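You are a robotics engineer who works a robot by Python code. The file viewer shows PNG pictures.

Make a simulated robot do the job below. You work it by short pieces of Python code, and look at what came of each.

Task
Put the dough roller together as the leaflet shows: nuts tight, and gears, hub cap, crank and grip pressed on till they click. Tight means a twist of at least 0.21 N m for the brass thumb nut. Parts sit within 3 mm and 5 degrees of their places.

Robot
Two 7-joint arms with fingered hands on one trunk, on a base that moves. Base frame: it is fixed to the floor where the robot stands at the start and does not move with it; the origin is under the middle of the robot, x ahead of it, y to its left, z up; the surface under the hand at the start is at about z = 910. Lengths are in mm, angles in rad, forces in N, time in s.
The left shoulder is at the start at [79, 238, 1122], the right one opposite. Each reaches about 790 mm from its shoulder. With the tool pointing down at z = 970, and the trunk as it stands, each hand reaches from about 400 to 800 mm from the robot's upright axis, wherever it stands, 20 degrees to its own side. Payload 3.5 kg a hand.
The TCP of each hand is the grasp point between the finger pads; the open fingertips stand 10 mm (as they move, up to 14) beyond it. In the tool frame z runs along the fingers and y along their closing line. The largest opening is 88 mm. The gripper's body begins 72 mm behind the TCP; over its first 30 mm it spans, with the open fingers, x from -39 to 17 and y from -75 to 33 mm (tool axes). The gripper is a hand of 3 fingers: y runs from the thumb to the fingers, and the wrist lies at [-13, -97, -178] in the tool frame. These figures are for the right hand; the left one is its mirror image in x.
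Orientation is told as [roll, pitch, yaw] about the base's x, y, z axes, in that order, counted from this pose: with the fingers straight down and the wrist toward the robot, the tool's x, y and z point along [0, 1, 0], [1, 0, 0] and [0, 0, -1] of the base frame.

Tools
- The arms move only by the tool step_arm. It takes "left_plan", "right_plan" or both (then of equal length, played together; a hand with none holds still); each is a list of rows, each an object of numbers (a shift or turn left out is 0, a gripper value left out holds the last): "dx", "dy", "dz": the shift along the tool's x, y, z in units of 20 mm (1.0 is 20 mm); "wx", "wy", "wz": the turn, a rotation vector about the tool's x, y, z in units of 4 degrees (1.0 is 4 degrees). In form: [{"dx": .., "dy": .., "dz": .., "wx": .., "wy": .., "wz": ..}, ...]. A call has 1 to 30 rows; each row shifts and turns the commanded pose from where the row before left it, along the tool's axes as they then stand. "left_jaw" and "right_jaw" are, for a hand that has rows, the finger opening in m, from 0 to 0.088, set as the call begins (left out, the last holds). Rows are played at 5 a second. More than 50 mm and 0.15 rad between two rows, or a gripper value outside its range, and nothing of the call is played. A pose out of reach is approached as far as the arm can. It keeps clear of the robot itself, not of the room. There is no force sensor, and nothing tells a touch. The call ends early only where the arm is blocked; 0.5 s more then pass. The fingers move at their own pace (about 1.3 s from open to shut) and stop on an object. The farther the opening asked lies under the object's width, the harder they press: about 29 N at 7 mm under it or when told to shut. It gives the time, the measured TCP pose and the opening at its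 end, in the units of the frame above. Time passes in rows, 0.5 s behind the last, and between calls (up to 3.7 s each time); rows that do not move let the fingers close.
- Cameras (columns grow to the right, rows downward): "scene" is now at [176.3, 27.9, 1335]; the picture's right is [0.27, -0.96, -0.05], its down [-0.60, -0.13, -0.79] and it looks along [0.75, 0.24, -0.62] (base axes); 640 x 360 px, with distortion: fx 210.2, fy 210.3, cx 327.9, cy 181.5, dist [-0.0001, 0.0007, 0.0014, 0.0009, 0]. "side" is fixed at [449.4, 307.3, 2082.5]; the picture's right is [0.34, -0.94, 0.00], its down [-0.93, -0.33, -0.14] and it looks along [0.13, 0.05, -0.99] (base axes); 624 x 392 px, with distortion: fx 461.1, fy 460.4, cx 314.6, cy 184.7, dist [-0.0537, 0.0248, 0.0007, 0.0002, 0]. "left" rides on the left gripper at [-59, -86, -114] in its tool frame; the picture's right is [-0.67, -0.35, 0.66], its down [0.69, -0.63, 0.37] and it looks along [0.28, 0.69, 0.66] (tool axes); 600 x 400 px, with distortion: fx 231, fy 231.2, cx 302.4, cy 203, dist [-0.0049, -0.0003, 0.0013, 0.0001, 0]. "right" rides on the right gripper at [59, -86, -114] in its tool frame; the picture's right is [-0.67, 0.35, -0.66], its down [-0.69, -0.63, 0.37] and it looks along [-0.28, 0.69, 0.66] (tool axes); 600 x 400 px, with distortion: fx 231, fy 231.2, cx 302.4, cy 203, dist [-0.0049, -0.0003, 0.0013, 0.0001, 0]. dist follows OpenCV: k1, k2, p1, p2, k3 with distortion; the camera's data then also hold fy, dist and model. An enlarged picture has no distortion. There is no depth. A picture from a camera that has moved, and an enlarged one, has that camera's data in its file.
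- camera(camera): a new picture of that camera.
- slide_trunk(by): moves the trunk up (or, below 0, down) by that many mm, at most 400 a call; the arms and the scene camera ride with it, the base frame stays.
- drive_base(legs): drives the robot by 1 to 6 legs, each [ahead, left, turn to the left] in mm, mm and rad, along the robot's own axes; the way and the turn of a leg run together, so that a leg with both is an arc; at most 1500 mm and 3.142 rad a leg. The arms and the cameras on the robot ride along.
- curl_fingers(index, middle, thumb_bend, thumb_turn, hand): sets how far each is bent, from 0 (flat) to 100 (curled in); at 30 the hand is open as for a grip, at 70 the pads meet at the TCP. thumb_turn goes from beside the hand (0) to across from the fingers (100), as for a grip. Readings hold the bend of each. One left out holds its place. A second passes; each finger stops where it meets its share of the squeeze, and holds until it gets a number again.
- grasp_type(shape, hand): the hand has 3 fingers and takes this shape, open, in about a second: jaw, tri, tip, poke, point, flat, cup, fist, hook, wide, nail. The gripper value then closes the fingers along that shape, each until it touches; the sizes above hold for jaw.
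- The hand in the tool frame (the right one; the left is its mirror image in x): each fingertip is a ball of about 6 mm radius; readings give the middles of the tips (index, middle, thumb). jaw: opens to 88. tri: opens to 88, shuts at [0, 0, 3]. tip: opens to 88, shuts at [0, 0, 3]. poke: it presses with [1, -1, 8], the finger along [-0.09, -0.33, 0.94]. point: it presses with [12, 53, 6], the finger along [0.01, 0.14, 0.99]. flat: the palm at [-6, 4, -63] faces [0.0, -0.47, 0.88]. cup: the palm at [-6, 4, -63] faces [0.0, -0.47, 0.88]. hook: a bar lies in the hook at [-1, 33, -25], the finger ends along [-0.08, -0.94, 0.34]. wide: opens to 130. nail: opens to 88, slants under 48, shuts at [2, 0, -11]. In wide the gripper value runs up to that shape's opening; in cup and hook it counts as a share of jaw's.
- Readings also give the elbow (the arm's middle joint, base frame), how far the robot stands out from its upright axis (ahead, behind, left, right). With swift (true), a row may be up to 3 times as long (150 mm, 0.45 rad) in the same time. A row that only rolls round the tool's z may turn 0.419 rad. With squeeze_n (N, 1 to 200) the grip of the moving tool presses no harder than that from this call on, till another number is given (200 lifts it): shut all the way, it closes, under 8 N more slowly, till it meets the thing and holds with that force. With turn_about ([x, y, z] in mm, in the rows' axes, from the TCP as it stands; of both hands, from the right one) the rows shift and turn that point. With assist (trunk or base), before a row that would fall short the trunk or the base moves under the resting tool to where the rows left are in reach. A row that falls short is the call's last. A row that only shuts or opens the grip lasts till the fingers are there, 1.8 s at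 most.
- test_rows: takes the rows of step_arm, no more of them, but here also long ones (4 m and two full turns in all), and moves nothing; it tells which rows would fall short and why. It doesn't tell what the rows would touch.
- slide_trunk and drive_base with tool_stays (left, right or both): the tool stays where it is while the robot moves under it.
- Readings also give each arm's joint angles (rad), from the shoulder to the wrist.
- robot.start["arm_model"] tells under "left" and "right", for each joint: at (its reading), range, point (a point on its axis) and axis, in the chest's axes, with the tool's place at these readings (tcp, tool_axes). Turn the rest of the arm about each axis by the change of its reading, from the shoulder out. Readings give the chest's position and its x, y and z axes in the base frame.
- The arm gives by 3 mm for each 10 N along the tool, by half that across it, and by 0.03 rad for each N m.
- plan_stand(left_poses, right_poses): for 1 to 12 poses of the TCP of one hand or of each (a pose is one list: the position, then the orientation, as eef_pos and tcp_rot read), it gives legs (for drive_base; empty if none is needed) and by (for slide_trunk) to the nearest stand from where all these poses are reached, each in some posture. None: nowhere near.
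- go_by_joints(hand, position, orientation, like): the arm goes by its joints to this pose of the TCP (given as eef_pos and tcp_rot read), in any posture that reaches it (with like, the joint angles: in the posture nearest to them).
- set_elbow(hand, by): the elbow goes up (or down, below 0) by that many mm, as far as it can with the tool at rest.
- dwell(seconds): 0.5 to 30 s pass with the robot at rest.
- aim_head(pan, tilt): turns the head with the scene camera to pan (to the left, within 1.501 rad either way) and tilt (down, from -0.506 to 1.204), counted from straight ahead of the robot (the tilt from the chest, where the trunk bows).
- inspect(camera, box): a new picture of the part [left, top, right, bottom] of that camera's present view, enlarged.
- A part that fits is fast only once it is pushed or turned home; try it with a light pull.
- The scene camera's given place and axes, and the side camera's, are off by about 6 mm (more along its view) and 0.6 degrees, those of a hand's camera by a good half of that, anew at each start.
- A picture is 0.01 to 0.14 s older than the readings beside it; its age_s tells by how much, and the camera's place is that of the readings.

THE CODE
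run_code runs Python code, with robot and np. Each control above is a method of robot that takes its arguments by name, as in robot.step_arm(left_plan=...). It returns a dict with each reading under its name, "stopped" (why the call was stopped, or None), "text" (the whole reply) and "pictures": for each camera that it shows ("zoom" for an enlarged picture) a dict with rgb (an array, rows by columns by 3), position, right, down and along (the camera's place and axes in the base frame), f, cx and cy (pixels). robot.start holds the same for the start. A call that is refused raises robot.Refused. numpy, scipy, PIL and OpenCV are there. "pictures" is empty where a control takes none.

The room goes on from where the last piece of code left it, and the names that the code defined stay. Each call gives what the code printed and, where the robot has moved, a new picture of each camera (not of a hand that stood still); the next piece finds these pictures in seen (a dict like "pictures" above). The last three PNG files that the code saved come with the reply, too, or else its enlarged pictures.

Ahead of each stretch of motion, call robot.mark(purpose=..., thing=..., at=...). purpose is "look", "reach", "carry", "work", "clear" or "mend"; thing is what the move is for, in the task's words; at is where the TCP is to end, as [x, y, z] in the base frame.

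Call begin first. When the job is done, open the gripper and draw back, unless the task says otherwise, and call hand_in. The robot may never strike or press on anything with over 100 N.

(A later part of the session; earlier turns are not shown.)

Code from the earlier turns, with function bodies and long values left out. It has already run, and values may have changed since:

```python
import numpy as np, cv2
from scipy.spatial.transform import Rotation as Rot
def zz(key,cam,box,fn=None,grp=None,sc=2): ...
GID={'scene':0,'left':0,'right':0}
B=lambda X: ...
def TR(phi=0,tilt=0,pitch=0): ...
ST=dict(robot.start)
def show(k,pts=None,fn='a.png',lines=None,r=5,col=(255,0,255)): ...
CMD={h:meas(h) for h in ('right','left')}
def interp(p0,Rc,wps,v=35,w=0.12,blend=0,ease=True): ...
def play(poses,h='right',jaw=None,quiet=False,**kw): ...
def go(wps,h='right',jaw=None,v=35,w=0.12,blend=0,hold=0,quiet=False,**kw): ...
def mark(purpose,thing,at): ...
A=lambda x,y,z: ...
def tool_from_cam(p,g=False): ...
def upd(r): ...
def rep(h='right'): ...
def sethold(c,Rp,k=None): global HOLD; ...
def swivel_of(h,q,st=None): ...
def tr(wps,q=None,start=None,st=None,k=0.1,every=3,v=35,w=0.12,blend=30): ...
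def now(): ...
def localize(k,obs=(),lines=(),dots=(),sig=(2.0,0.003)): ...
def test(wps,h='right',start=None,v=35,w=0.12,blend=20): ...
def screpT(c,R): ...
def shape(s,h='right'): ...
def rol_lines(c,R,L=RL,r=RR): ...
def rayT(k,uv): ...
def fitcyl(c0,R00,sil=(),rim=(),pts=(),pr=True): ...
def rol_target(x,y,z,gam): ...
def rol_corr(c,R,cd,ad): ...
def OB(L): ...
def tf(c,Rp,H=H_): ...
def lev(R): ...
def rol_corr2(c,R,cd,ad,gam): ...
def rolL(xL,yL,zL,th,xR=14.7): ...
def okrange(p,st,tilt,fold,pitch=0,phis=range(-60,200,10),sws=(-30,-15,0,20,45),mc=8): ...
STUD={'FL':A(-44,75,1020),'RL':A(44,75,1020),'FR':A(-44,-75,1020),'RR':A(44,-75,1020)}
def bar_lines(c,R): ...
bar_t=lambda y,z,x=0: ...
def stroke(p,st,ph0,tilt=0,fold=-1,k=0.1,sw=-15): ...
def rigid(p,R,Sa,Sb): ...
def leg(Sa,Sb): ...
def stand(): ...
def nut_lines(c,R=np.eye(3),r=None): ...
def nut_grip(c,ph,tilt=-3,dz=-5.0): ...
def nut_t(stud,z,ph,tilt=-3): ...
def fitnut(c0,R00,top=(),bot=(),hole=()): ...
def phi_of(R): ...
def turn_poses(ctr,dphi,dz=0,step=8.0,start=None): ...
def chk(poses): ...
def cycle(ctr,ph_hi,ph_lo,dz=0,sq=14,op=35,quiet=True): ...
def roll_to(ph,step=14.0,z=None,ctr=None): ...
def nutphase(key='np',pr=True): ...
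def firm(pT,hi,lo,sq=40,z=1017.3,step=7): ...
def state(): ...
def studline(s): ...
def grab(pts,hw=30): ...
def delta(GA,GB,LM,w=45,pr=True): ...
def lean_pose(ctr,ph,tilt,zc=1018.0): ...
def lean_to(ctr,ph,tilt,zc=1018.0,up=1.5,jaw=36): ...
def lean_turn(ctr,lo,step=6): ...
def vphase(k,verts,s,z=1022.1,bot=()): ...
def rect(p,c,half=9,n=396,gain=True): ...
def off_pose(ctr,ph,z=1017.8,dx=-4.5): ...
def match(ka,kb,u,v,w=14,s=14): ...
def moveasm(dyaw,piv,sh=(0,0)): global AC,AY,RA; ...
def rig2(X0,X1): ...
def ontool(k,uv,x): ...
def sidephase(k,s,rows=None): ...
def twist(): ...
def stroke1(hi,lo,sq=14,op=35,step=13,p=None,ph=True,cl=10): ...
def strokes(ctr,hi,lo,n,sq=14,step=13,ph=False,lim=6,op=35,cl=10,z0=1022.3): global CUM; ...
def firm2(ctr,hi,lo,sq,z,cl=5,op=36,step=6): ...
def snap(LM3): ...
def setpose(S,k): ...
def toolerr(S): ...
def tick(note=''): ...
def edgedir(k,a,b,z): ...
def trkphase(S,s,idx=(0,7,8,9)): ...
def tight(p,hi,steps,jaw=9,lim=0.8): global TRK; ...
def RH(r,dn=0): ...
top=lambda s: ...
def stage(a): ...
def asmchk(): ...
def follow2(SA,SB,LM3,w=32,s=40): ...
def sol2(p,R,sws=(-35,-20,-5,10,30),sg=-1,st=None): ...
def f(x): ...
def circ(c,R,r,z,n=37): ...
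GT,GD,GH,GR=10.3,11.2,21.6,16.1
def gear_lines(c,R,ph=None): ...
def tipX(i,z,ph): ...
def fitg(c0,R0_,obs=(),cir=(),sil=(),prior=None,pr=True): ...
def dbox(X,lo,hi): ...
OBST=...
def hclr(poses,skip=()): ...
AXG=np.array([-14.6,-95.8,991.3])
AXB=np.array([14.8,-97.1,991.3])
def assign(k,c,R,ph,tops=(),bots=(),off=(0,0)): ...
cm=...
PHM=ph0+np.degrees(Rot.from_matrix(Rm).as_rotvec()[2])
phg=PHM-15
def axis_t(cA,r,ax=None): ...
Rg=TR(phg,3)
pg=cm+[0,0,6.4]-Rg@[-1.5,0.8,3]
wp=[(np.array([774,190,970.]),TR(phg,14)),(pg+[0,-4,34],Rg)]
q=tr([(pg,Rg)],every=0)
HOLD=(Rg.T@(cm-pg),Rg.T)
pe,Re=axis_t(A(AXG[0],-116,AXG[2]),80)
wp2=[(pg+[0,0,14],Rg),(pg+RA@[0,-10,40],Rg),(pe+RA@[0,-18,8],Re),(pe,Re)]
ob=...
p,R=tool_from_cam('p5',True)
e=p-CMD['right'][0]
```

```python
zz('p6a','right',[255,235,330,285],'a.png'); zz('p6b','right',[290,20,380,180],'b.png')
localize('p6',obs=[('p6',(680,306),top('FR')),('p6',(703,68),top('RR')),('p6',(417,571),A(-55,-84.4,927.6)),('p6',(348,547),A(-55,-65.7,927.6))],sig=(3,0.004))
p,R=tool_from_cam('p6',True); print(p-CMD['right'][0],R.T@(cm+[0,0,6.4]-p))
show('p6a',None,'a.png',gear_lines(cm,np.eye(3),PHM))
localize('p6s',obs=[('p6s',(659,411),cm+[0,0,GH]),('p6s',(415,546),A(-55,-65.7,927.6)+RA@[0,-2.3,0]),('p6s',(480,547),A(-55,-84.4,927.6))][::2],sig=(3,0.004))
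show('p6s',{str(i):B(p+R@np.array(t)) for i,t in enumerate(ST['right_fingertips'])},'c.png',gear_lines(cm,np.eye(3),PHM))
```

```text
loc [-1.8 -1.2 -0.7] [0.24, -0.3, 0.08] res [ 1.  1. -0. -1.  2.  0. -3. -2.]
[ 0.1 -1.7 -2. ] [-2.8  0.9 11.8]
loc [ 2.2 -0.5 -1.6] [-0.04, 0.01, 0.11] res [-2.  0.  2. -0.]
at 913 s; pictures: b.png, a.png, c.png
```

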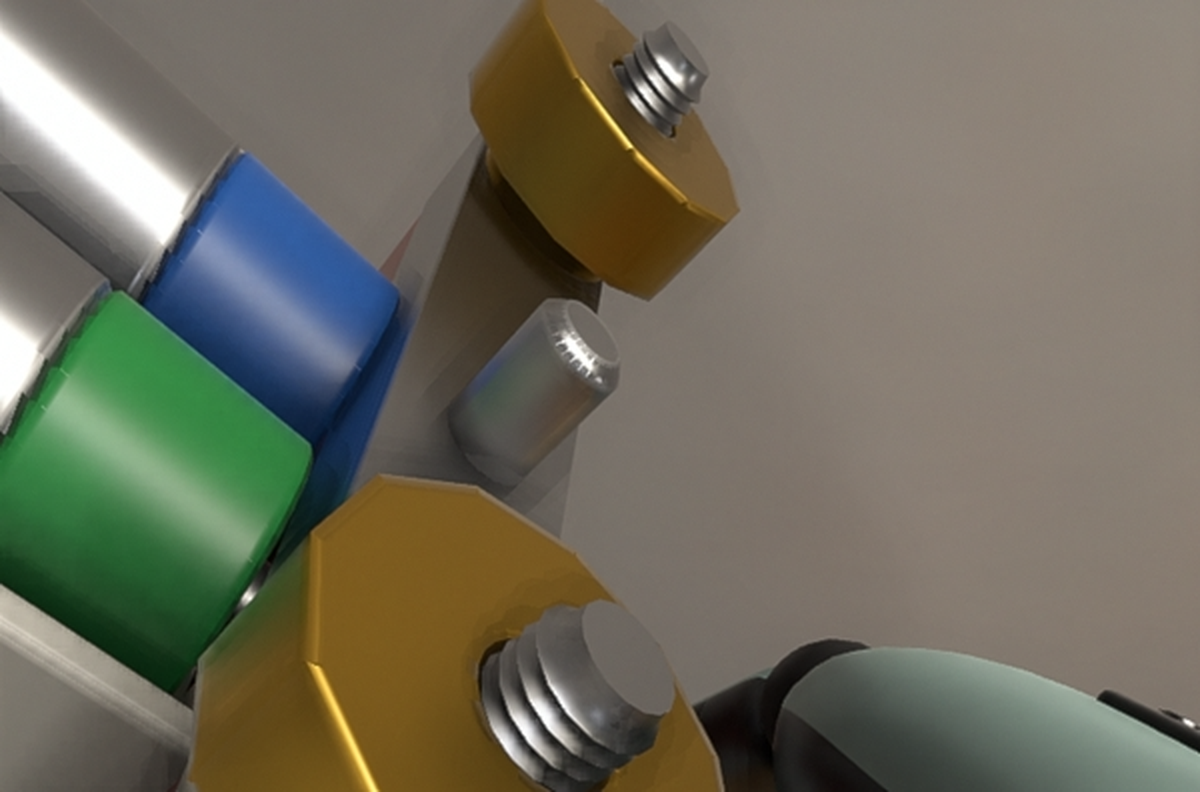

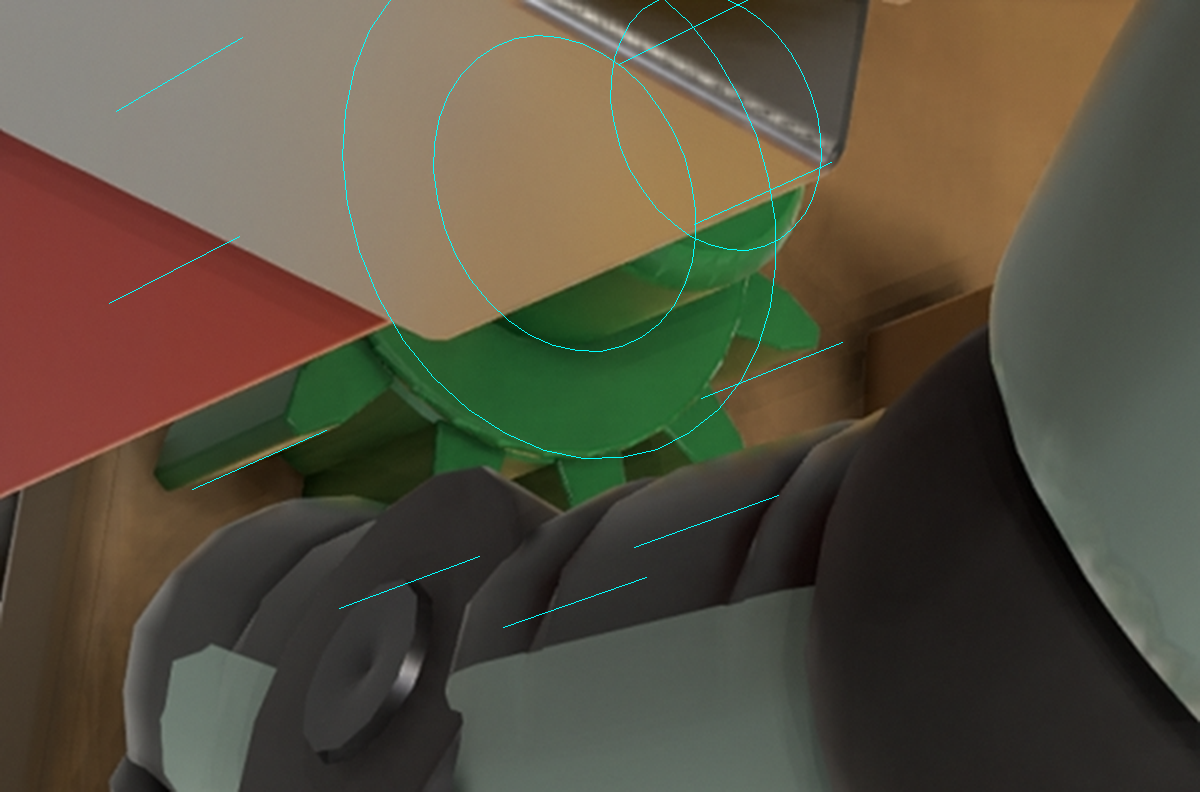

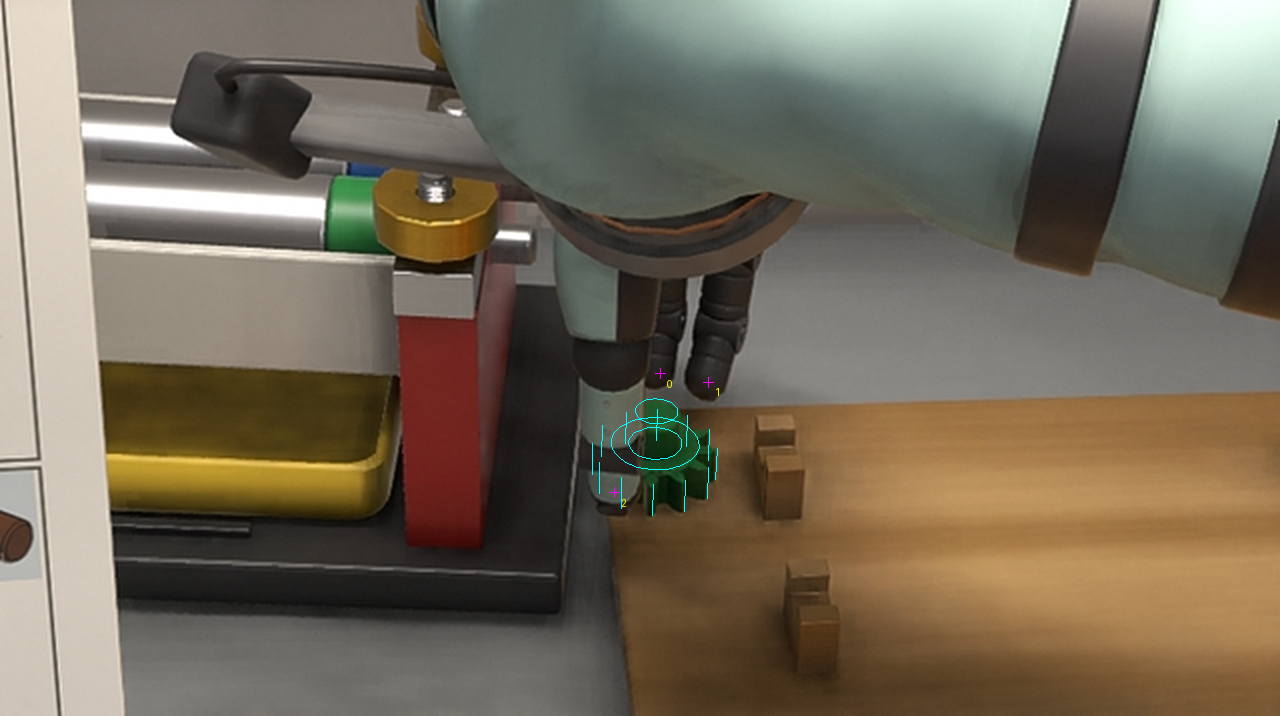

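```python
ob=assign('p6a',cm,np.eye(3),PHM,tops=[(293,424),(818,339)],bots=[(162,482)],off=(-28,-5))
localize('p6',obs=[(k,uv,cm+np.array(X)) for k,uv,X in ob]+[('p6b',(627,657),top('FR')),('p6b',(686,49),top('RR')),('p6',(417,571),A(-55,-84.4,927.6))],sig=(3,0.004))
p,R=tool_from_cam('p6',True); d=R.T@(cm+[0,0,6.0]-p); print(p-CMD['right'][0],d)
pq=CMD['right'][0]+R@(d-[-1.5,0.6,3.2]); print(pq)
go([(pq,Rg)],v=5,hold=1)
play([(pq,Rg)]*5,jaw=8,squeeze_n=10); print(ST['right_fingertips'])
zz('p7','right',[255,235,330,285],'a.png'); zz('p7s','scene',[260,150,320,195],'c.png')
```

```text
loc [-1.3 -1.6 -1.2] [-0.27, -0.07, 0.14] res [ 4.  0. -2. -0. -1.  0. -0.  0. -0. -1. -4. -1.]
[ 0.3 -3.  -2. ] [-1.5  0.3 12.2]
[787.6 236.7 931. ]
t=913.6 right cmd [787.6 236.7 931. ] err [ 0.8 -1.8  0.1] [-0.39, 0.04, 0.31] eeferr [-0.7 -0.2 -0.8] w 40.7 elb [ 568.   -9. 1092.] q [0.98, 1.32, -0.71, 1.77, 1.48, -1.97, 2.25] 
t=915.4 right cmd [787.6 236.7 931. ] err [ 0.7 -1.9  0.2] [-0.4, 0.04, 0.32] eeferr [-0.8 -0.3 -0.7] w 23.1 elb [ 568.   -9. 1092.] q [0.98, 1.32, -0.71, 1.77, 1.48, -1.97, 2.25] 
[[5.0, 16.1, 3.3], [-9.2, 17.6, 2.9], [0.5, -19.1, 1.9]]
at 915 s; pictures: scene, right, side, a.png, c.png
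```

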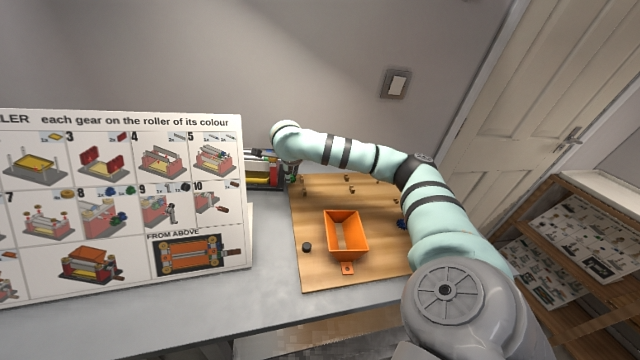

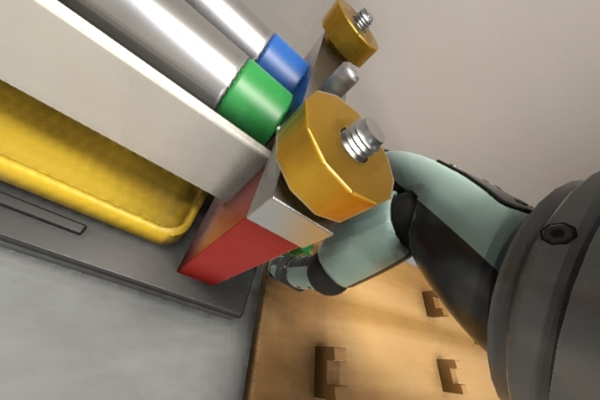

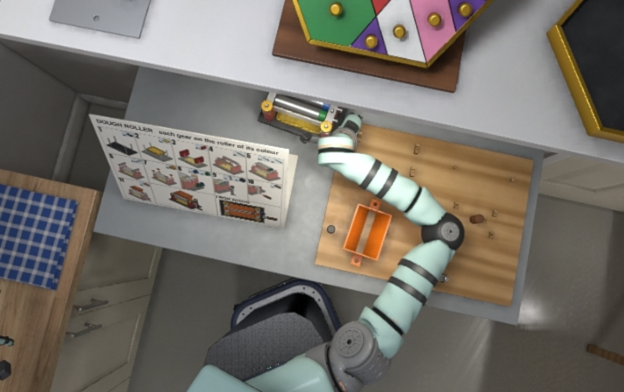

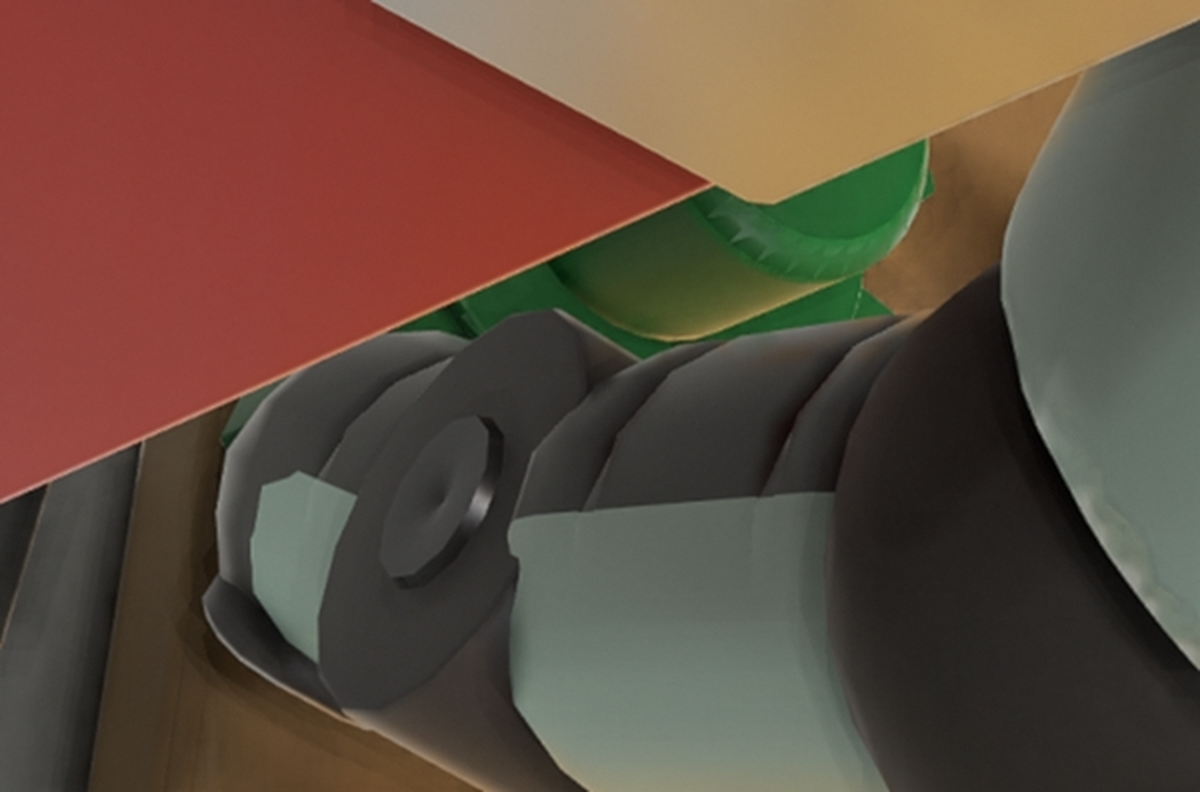

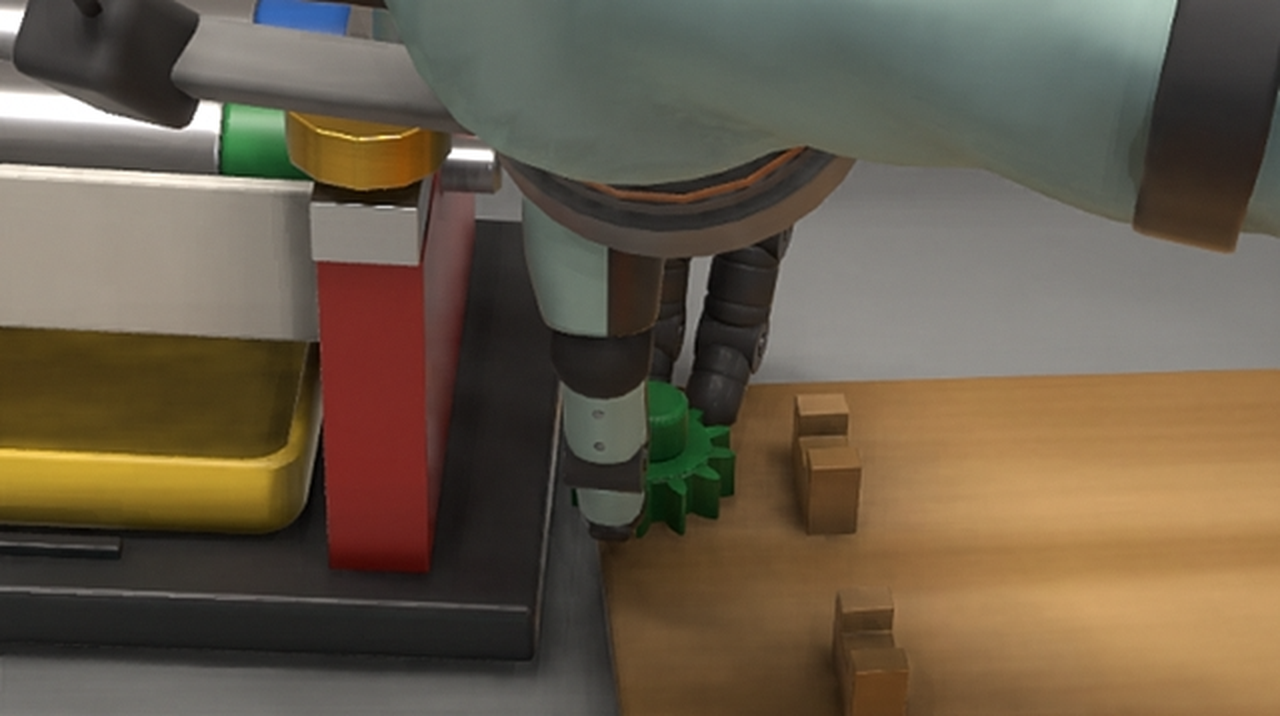

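```python
zz('p7w','right',[150,0,450,300],'b.png')
c,Rq=fitg(cm,np.eye(3),[],cir=[('p7',uv,6.85,GD) for uv in ((554,264),(600,317),(665,342))]+[('p7',uv,5.2,GH) for uv in ((775,222),(840,240),(900,212),(921,160))]+[('p7',uv,6.85,GH-1.6) for uv in ((700,212),(760,268),(820,282))]+[('p7',(462,305),11.3,GD-0.4),('p7',(861,285),11.3,GD-0.4)],sil=[('p7',(770,313),6.85)],prior=[2,2,2,.5,.5,.1])
p,R=tool_from_cam('p7',True); print(R.T@(c-p)); show('p7',None,'a.png',gear_lines(c,Rq,PHM))
```

```text
fit [786.6 233.8 921.1] [-0.09, -0.85, 0.0] sd [0.14, 0.27, 0.33, 0.18, 0.21, 0.1] res [ -0.  -2.   0. -10.  -3.  -3.  -1.   4.   4.   8.  -1.  -1.  -2.  -1.   1.   1.  -0.  -2.   0.]
[-2.1 -1.3 10. ]
at 915 s; pictures: b.png, a.png
```

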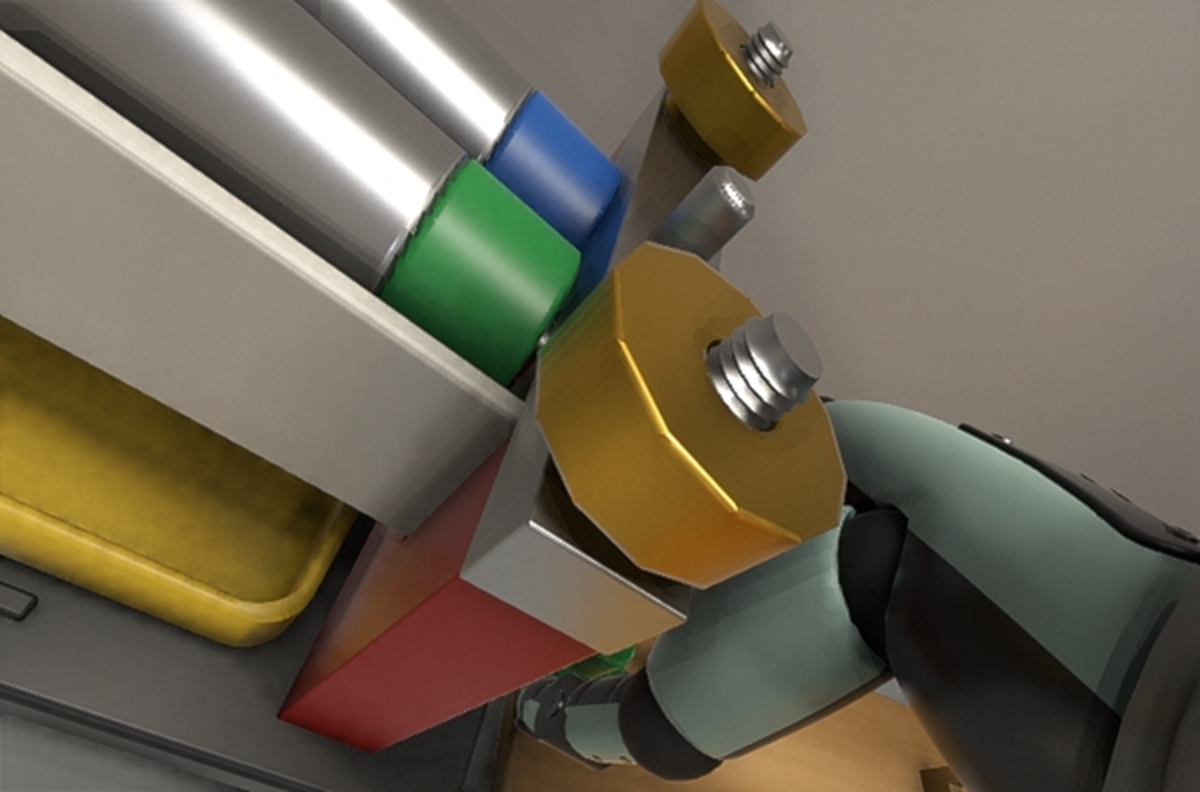

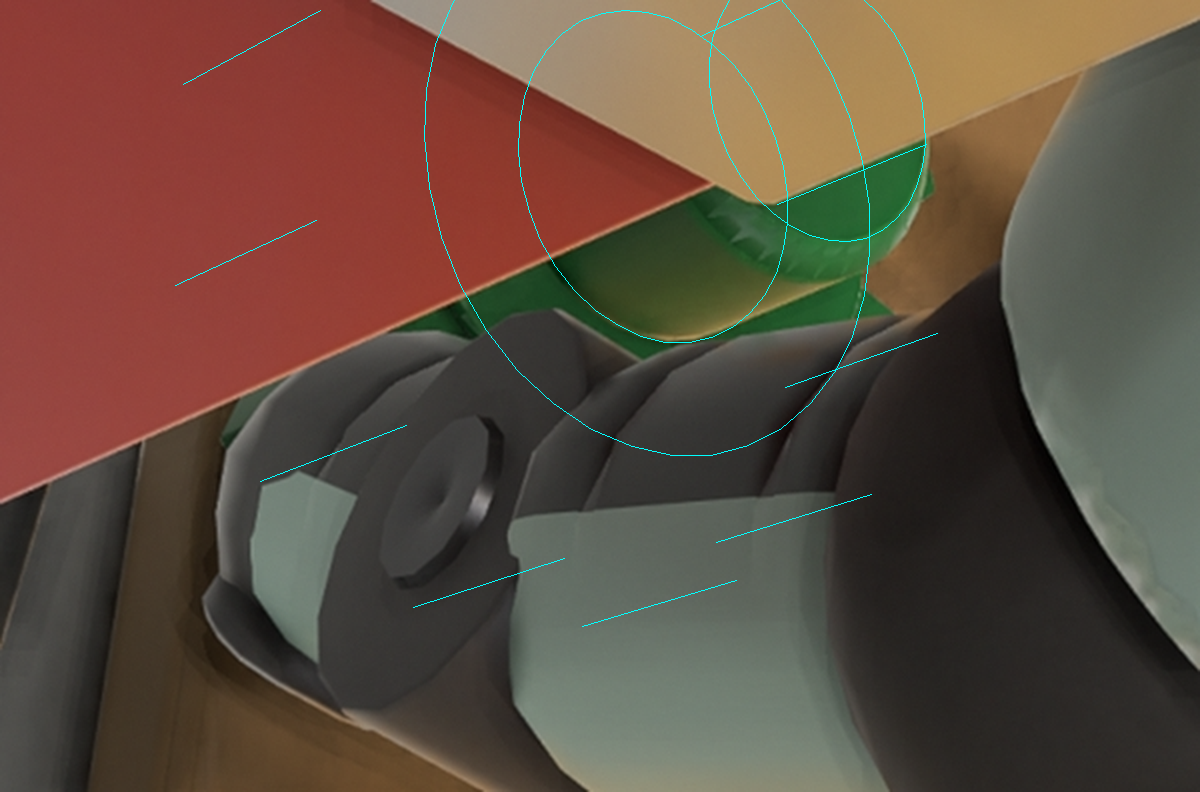

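```python
sethold(c,Rq,'p7')
mark('carry','green gear',A(AXG[0],-97,AXG[2]))
go([(pq+[0,0,14],Rg),(pq+RA@[0,-14,26],Rg)],v=9,blend=6); print(ST['right_fingertips'])
zz('p8','right',[245,200,335,260],'a.png'); zz('p8s','scene',[260,140,320,190],'c.png')
p,R=now(); show('p8',None,'a.png',gear_lines(p+R@HOLD[0],R@HOLD[1],PHM))
```

```text
t=916.8 right cmd [785.8 222.9 957. ] err [ 1.9 -1.7  0.1] [-0.24, -0.01, 0.44] eeferr [-0.5 -0.7 -1.4] w 23.1 elb [ 561.  -22. 1110.] q [0.99, 1.39, -0.68, 1.79, 1.55, -1.99, 2.23] 
[[5.4, 14.7, 3.6], [-9.2, 17.6, 2.9], [0.5, -19.1, 1.9]]
at 917 s; pictures: scene, right, side, c.png, a.png
```

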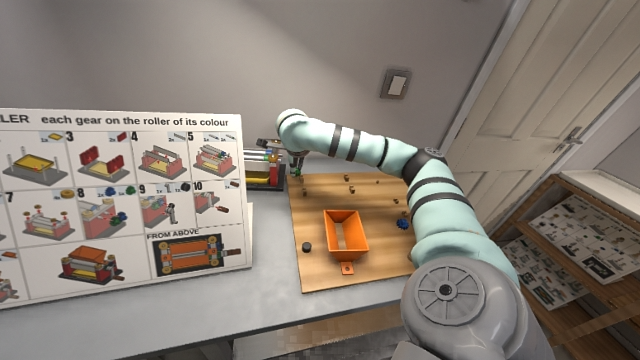

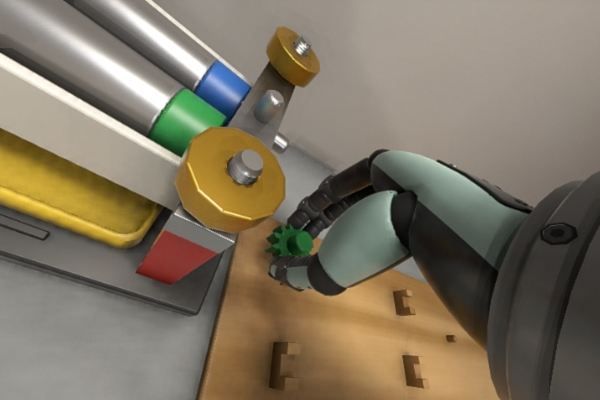

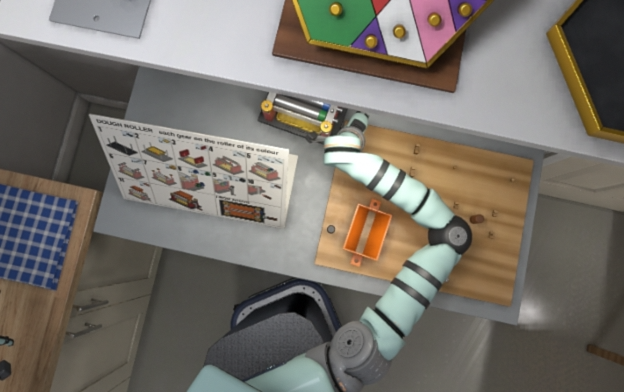

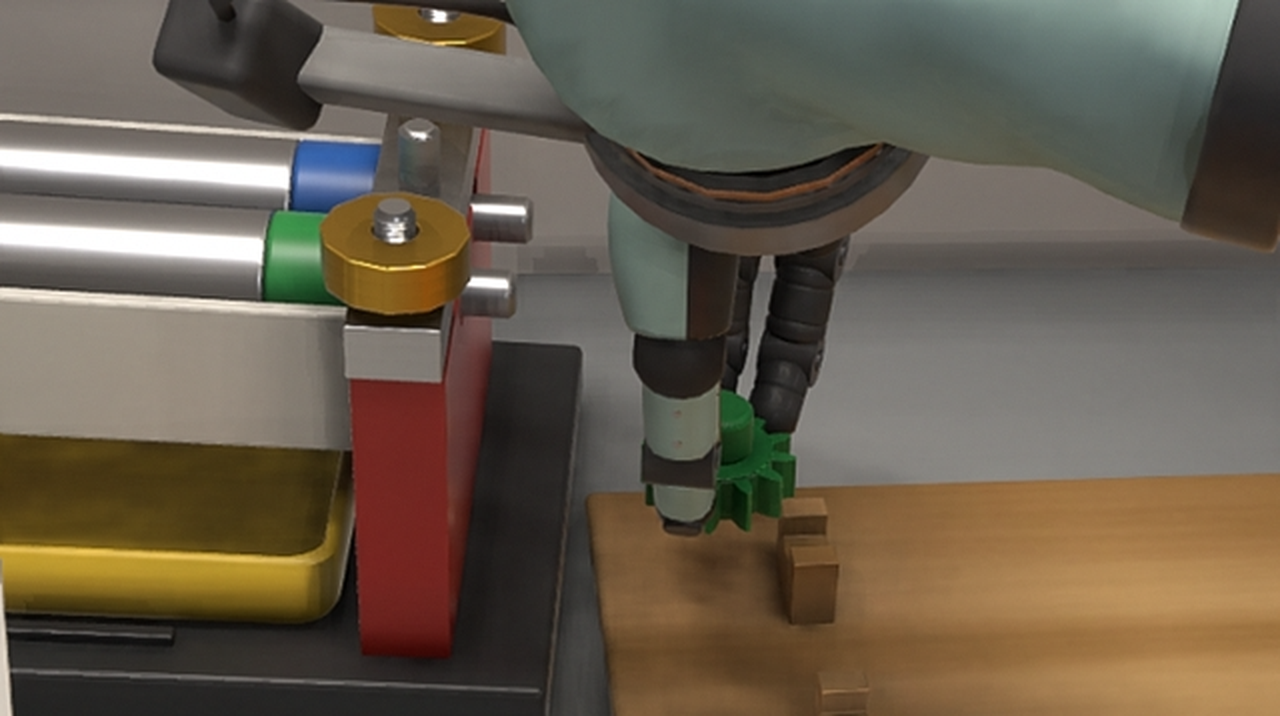

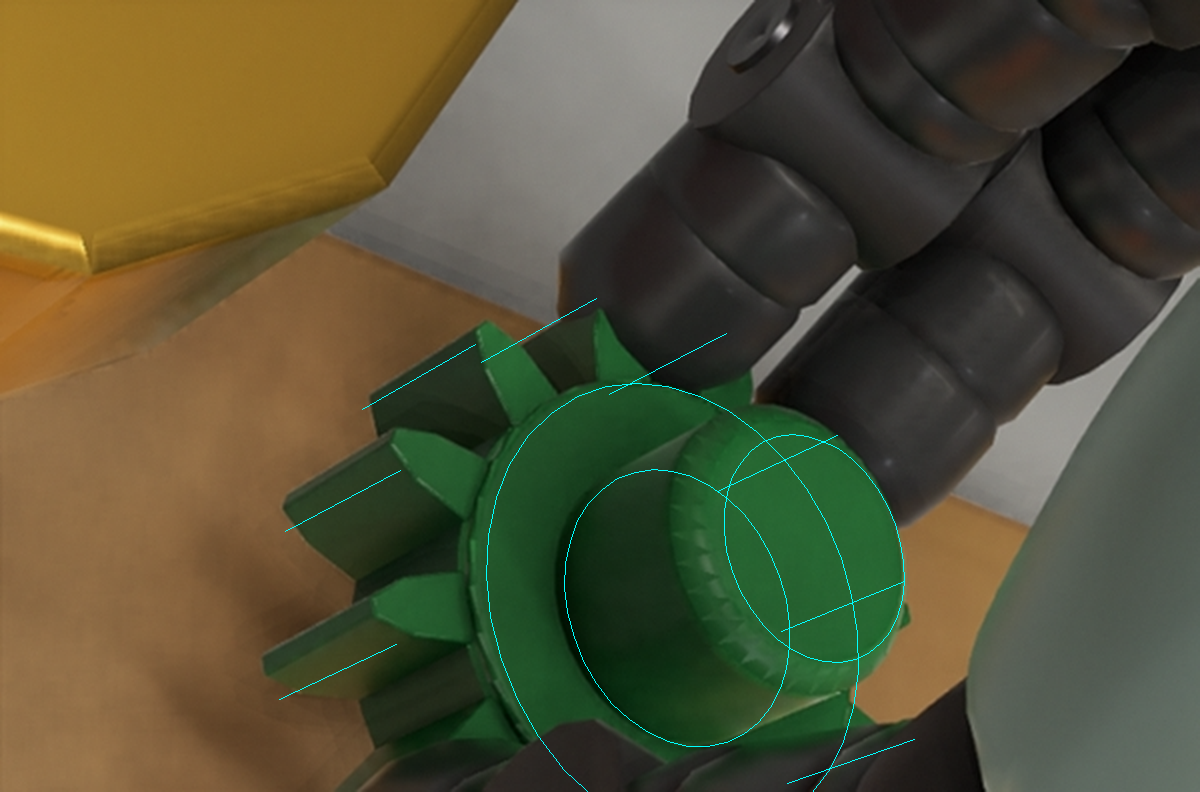

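```python
c0=p+R@HOLD[0]; Rq0=R@HOLD[1]
ob=assign('p8',c0,Rq0,PHM,tops=[(486,323),(396,431),(377,606),(909,614)],bots=[(371,398),(285,504),(264,666)],off=(-5,-25))+[('p8',(804,541),[0,0,GH])]
c,Rq=fitg(c0,Rq0,ob,cir=[('p8',(557,590),6.85,GD),('p8',(590,490),6.85,GD),('p8',(600,700),6.85,GD),('p8',(471,560),11.3,GD-0.3)],prior=[3,3,3,5,5,8])
sethold(c,Rq,'p8'); print(HOLD[0],HOLD[1][:,2].round(3)); show('p8',None,'a.png',gear_lines(c,Rq,PHM))
pe,Re=axis_t(A(AXG[0],-112,AXG[2]),80)
wp=[(A(-14,-150,990),CMD['right'][1]@Rot.from_rotvec(0.3*Rot.from_matrix(CMD['right'][1].T@Re).as_rotvec()).as_matrix()),(pe+RA@[0,-16,6],Re),(pe,Re)]
test(wp); tr(wp,every=4); hclr(interp(*CMD['right'],wp,blend=8)); hclr([(pe+RA@[0,27,0],Re)])
```

```text
fit [785.2 221.2 948. ] [-0.77, 1.1, -6.6] sd [0.09, 0.11, 0.17, 0.13, 0.14, 0.1] res [-1.  3.  1.  5.  0. -2. -0.  0.  2. -2. -1. -0. -2. -0.  3. -1.  2.  1. -1.  0. -0.  0.  0. -0.  0. -1.]
[-1.4 -2.4  9.1] [ 0.1  0.  -1. ]
18 rows: every row is in reach | hand clr 69
    k 0.0 e0.00 st0.08 c69 [0.3, 1.5, -0.1, 1.6, 2.4, -0.8, 2.4]
    k 0.1 e0.00 st0.09 c69 [0.3, 1.6, -0.3, 1.6, 2.5, -0.8, 2.3]
    k 0.3 e0.00 st0.11 c69 [0.3, 1.6, -0.3, 1.6, 2.5, -0.7, 2.2]
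   0 [786. 221. 960.] [1.0, 1.4, -0.68, 1.77, 1.58, -1.97, 2.25] e 0.0 sw -5 elb [ 563.  -23. 1113.] clr 69
   4 [785. 209. 987.] [0.93, 1.55, -0.6, 1.69, 1.85, -1.71, 2.28] e 0.0 sw -2 elb [ 544.  -55. 1141.] clr 98
   8 [785. 211. 992.] [0.78, 1.64, -0.53, 1.62, 2.07, -1.4, 2.29] e 0.0 sw 2 elb [ 526.  -78. 1150.] clr 102
   12 [786. 216. 993.] [0.53, 1.69, -0.42, 1.6, 2.32, -1.06, 2.24] e 0.0 sw 9 elb [ 508.  -97. 1153.] clr 95
   16 [788. 224. 993.] [0.24, 1.64, -0.22, 1.63, 2.54, -0.76, 2.2] e 0.0 sw 9 elb [ 495. -112. 1131.] clr 96
   17 [789. 236. 989.] [0.3, 1.61, -0.27, 1.64, 2.47, -0.76, 2.25] e 0.0 sw 7 elb [ 501. -107. 1122.] clr 94
   maxerr 0.0 maxstep 0.09 minclr 69
{'board': 17, 'table': 27, 'hopper': 112, 'grip': 171, 'crank': 227, 'crad': 6, 'crad2': 77, 'asm': 23, 'plate': 37, 'wall': 69}
{'board': 17, 'table': 27, 'hopper': 115, 'grip': 202, 'crank': 240, 'crad': 16, 'crad2': 96, 'asm': 13, 'plate': 15, 'wall': 91}
at 917 s; pictures: scene, side, a.png
```

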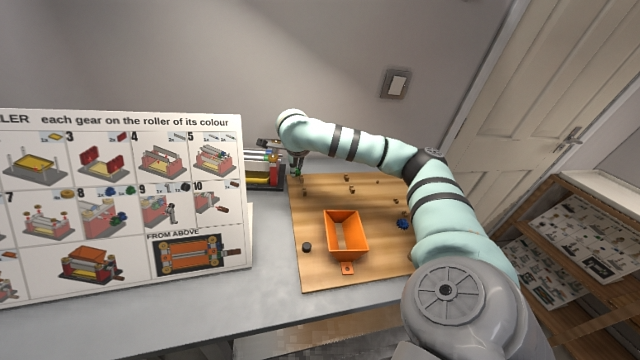

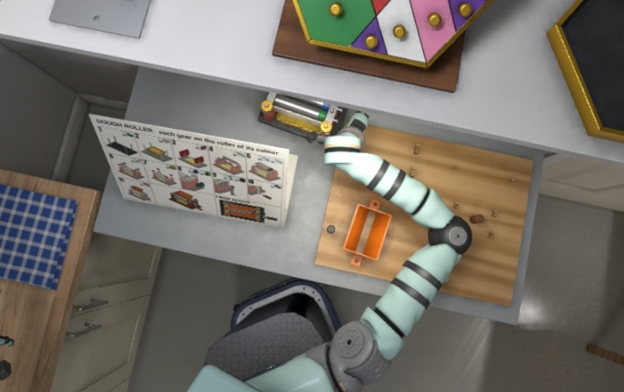

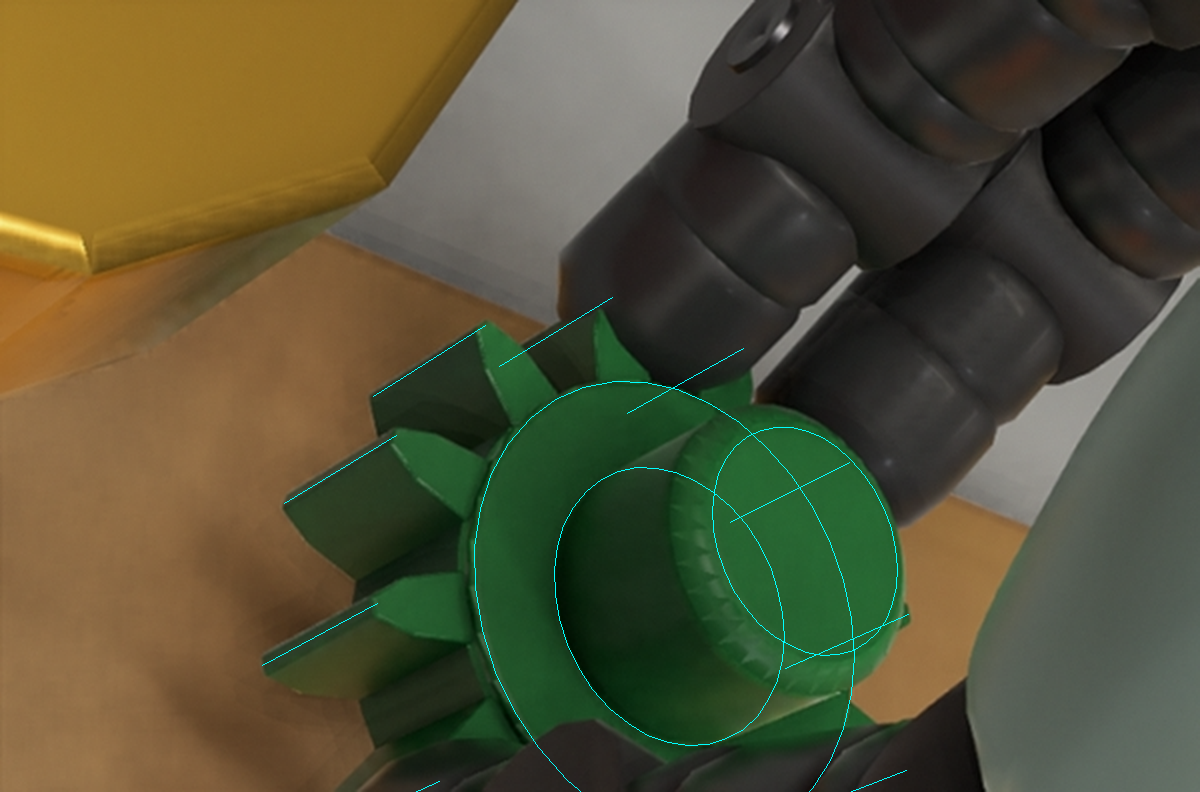

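```python
localize('m5',obs=[('m5',(559,221),cm+[0,0,GH]),('m5w',(503,403),A(*AXG)),('m5w',(650,333),A(*AXB)),('m5',(598,105),np.array([818.6,243,919.7]))][:3],sig=(3,0.004))
o1,d1=rayT('m4',(870,403)); o2,d2=rayT('m5',(1120,356)); t_=np.linalg.lstsq(np.c_[d1,-d2],o2-o1,rcond=None)[0]; print(o1+t_[0]*d1,o2+t_[1]*d2)
```

```text
loc [-0.2  0.1 -1.4] [0.54, 0.27, -0.4] res [-1.  1.  1.  0.  3. -2.]
[791.7 204.8 935.6] [791.6 205.  935.6]
at 917 s; pictures: none, as the robot has not moved
```

```python
OBST['crad']=((767,195,919),(793,206,936)); OBST['crad1']=((708,195,919),(735,206,936)); OBST['crad2']=((708,44,919),(795,60,936))
for r in (45,58,100):
    pe,Re=axis_t(A(AXG[0],-111,AXG[2]),r); print('r',r)
    wp=[(A(-14,-146,995),CMD['right'][1]@Rot.from_rotvec(0.3*Rot.from_matrix(CMD['right'][1].T@Re).as_rotvec()).as_matrix()),(pe+RA@[0,-12,8],Re),(pe,Re)]
    for k in (0,0.1): tr(wp+[(pe+RA@[0,27,0],Re)],every=0,k=k)
    hclr(interp(*CMD['right'],wp,blend=8)); hclr([(pe+RA@[0,27,0],Re)])
```

```text
r 45
   15 [794. 264. 990.] [0.25, 1.54, -0.28, 1.81, 1.42, -0.24, 2.46] e 0.0 sw 6 elb [ 498. -110. 1099.] clr 56
   maxerr 0.0 maxstep 0.19 minclr 56
   15 [794. 264. 990.] [0.87, 1.76, -1.11, 1.84, 1.96, 0.09, 1.94] e 0.0 sw 25 elb [ 512.  -90. 1170.] clr 56
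   maxerr 0.001 maxstep 0.63 minclr 56
{'board': 24, 'table': 34, 'hopper': 58, 'grip': 150, 'crank': 176, 'crad': 13, 'crad2': 56, 'crad1': 38, 'asm': 24, 'plate': 39, 'wall': 71}
{'board': 24, 'table': 34, 'hopper': 60, 'grip': 182, 'crank': 192, 'crad': 8, 'crad2': 65, 'crad1': 29, 'asm': 12, 'plate': 20, 'wall': 98}
r 58
   16 [794. 264. 990.] [0.28, 1.52, -0.23, 1.76, 1.86, -0.46, 2.32] e 0.0 sw 3 elb [ 501. -106. 1096.] clr 73
   maxerr 0.0 maxstep 0.13 minclr 70
   16 [794. 264. 990.] [0.37, 1.62, -0.4, 1.77, 1.98, -0.34, 2.22] e 0.0 sw 10 elb [ 504. -103. 1123.] clr 73
   maxerr 0.0 maxstep 0.16 minclr 70
{'board': 20, 'table': 30, 'hopper': 80, 'grip': 159, 'crank': 195, 'crad': 5, 'crad2': 66, 'crad1': 34, 'asm': 24, 'plate': 37, 'wall': 71}
{'board': 20, 'table': 30, 'hopper': 82, 'grip': 189, 'crank': 208, 'crad': 8, 'crad2': 79, 'crad1': 30, 'asm': 12, 'plate': 17, 'wall': 103}
r 100
   19 [792. 264. 989.] [0.56, 1.46, -0.36, 1.47, 2.55, -1.15, 2.64] e 0.0 sw -4 elb [ 527.  -76. 1091.] clr 58
   maxerr 0.0 maxstep 0.09 minclr 58
   19 [792. 264. 989.] [0.64, 1.53, -0.52, 1.47, 2.65, -1.07, 2.55] e 0.0 sw 3 elb [ 529.  -76. 1111.] clr 58
   maxerr 0.0 maxstep 0.09 minclr 58
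{'board': 20, 'table': 30, 'hopper': 129, 'grip': 191, 'crank': 260, 'crad': 5, 'crad2': 82, 'crad1': 26, 'asm': 22, 'plate': 38, 'wall': 58}
{'board': 20, 'table': 30, 'hopper': 133, 'grip': 216, 'crank': 270, 'crad': 16, 'crad2': 96, 'crad1': 26, 'asm': 12, 'plate': 17, 'wall': 58}
at 917 s; pictures: none, as the robot has not moved
```

```python
pe,Re=axis_t(A(AXG[0],-109,AXG[2]),102)
wp=[(A(-14,-146,997),CMD['right'][1]@Rot.from_rotvec(0.3*Rot.from_matrix(CMD['right'][1].T@Re).as_rotvec()).as_matrix()),(pe+RA@[0,-12,9],Re),(pe+[0,0,1],Re)]
go(wp,v=20,w=0.12,blend=8,hold=3); print(ST['right_fingertips'])
zz('h1','right',[120,120,420,320],'b.png'); zz('h1z','right',[220,200,325,270],'a.png'); zz('h1s','side',[315,100,365,135],'c.png')
p,R=now(); show('h1z',{'ag':B(A(*AXG)),'ab':B(A(*AXB))},'a.png',gear_lines(p+R@HOLD[0],R@HOLD[1],PHM))
```

```text
t=921.3 right cmd [788.6 239.  989.8] err [ 0.8 -1.  -0.1] [-0.29, -0.05, 0.33] eeferr [ 0.2 -1.2 -1.1] w 24.2 elb [ 516.  -92. 1103.] q [0.47, 1.52, -0.3, 1.46, 2.67, -1.19, 2.59] 
[[5.4, 14.7, 3.6], [-9.2, 17.6, 2.9], [-0.7, -18.8, 2.1]]
at 921 s; pictures: scene, right, side, b.png, c.png, a.png
```

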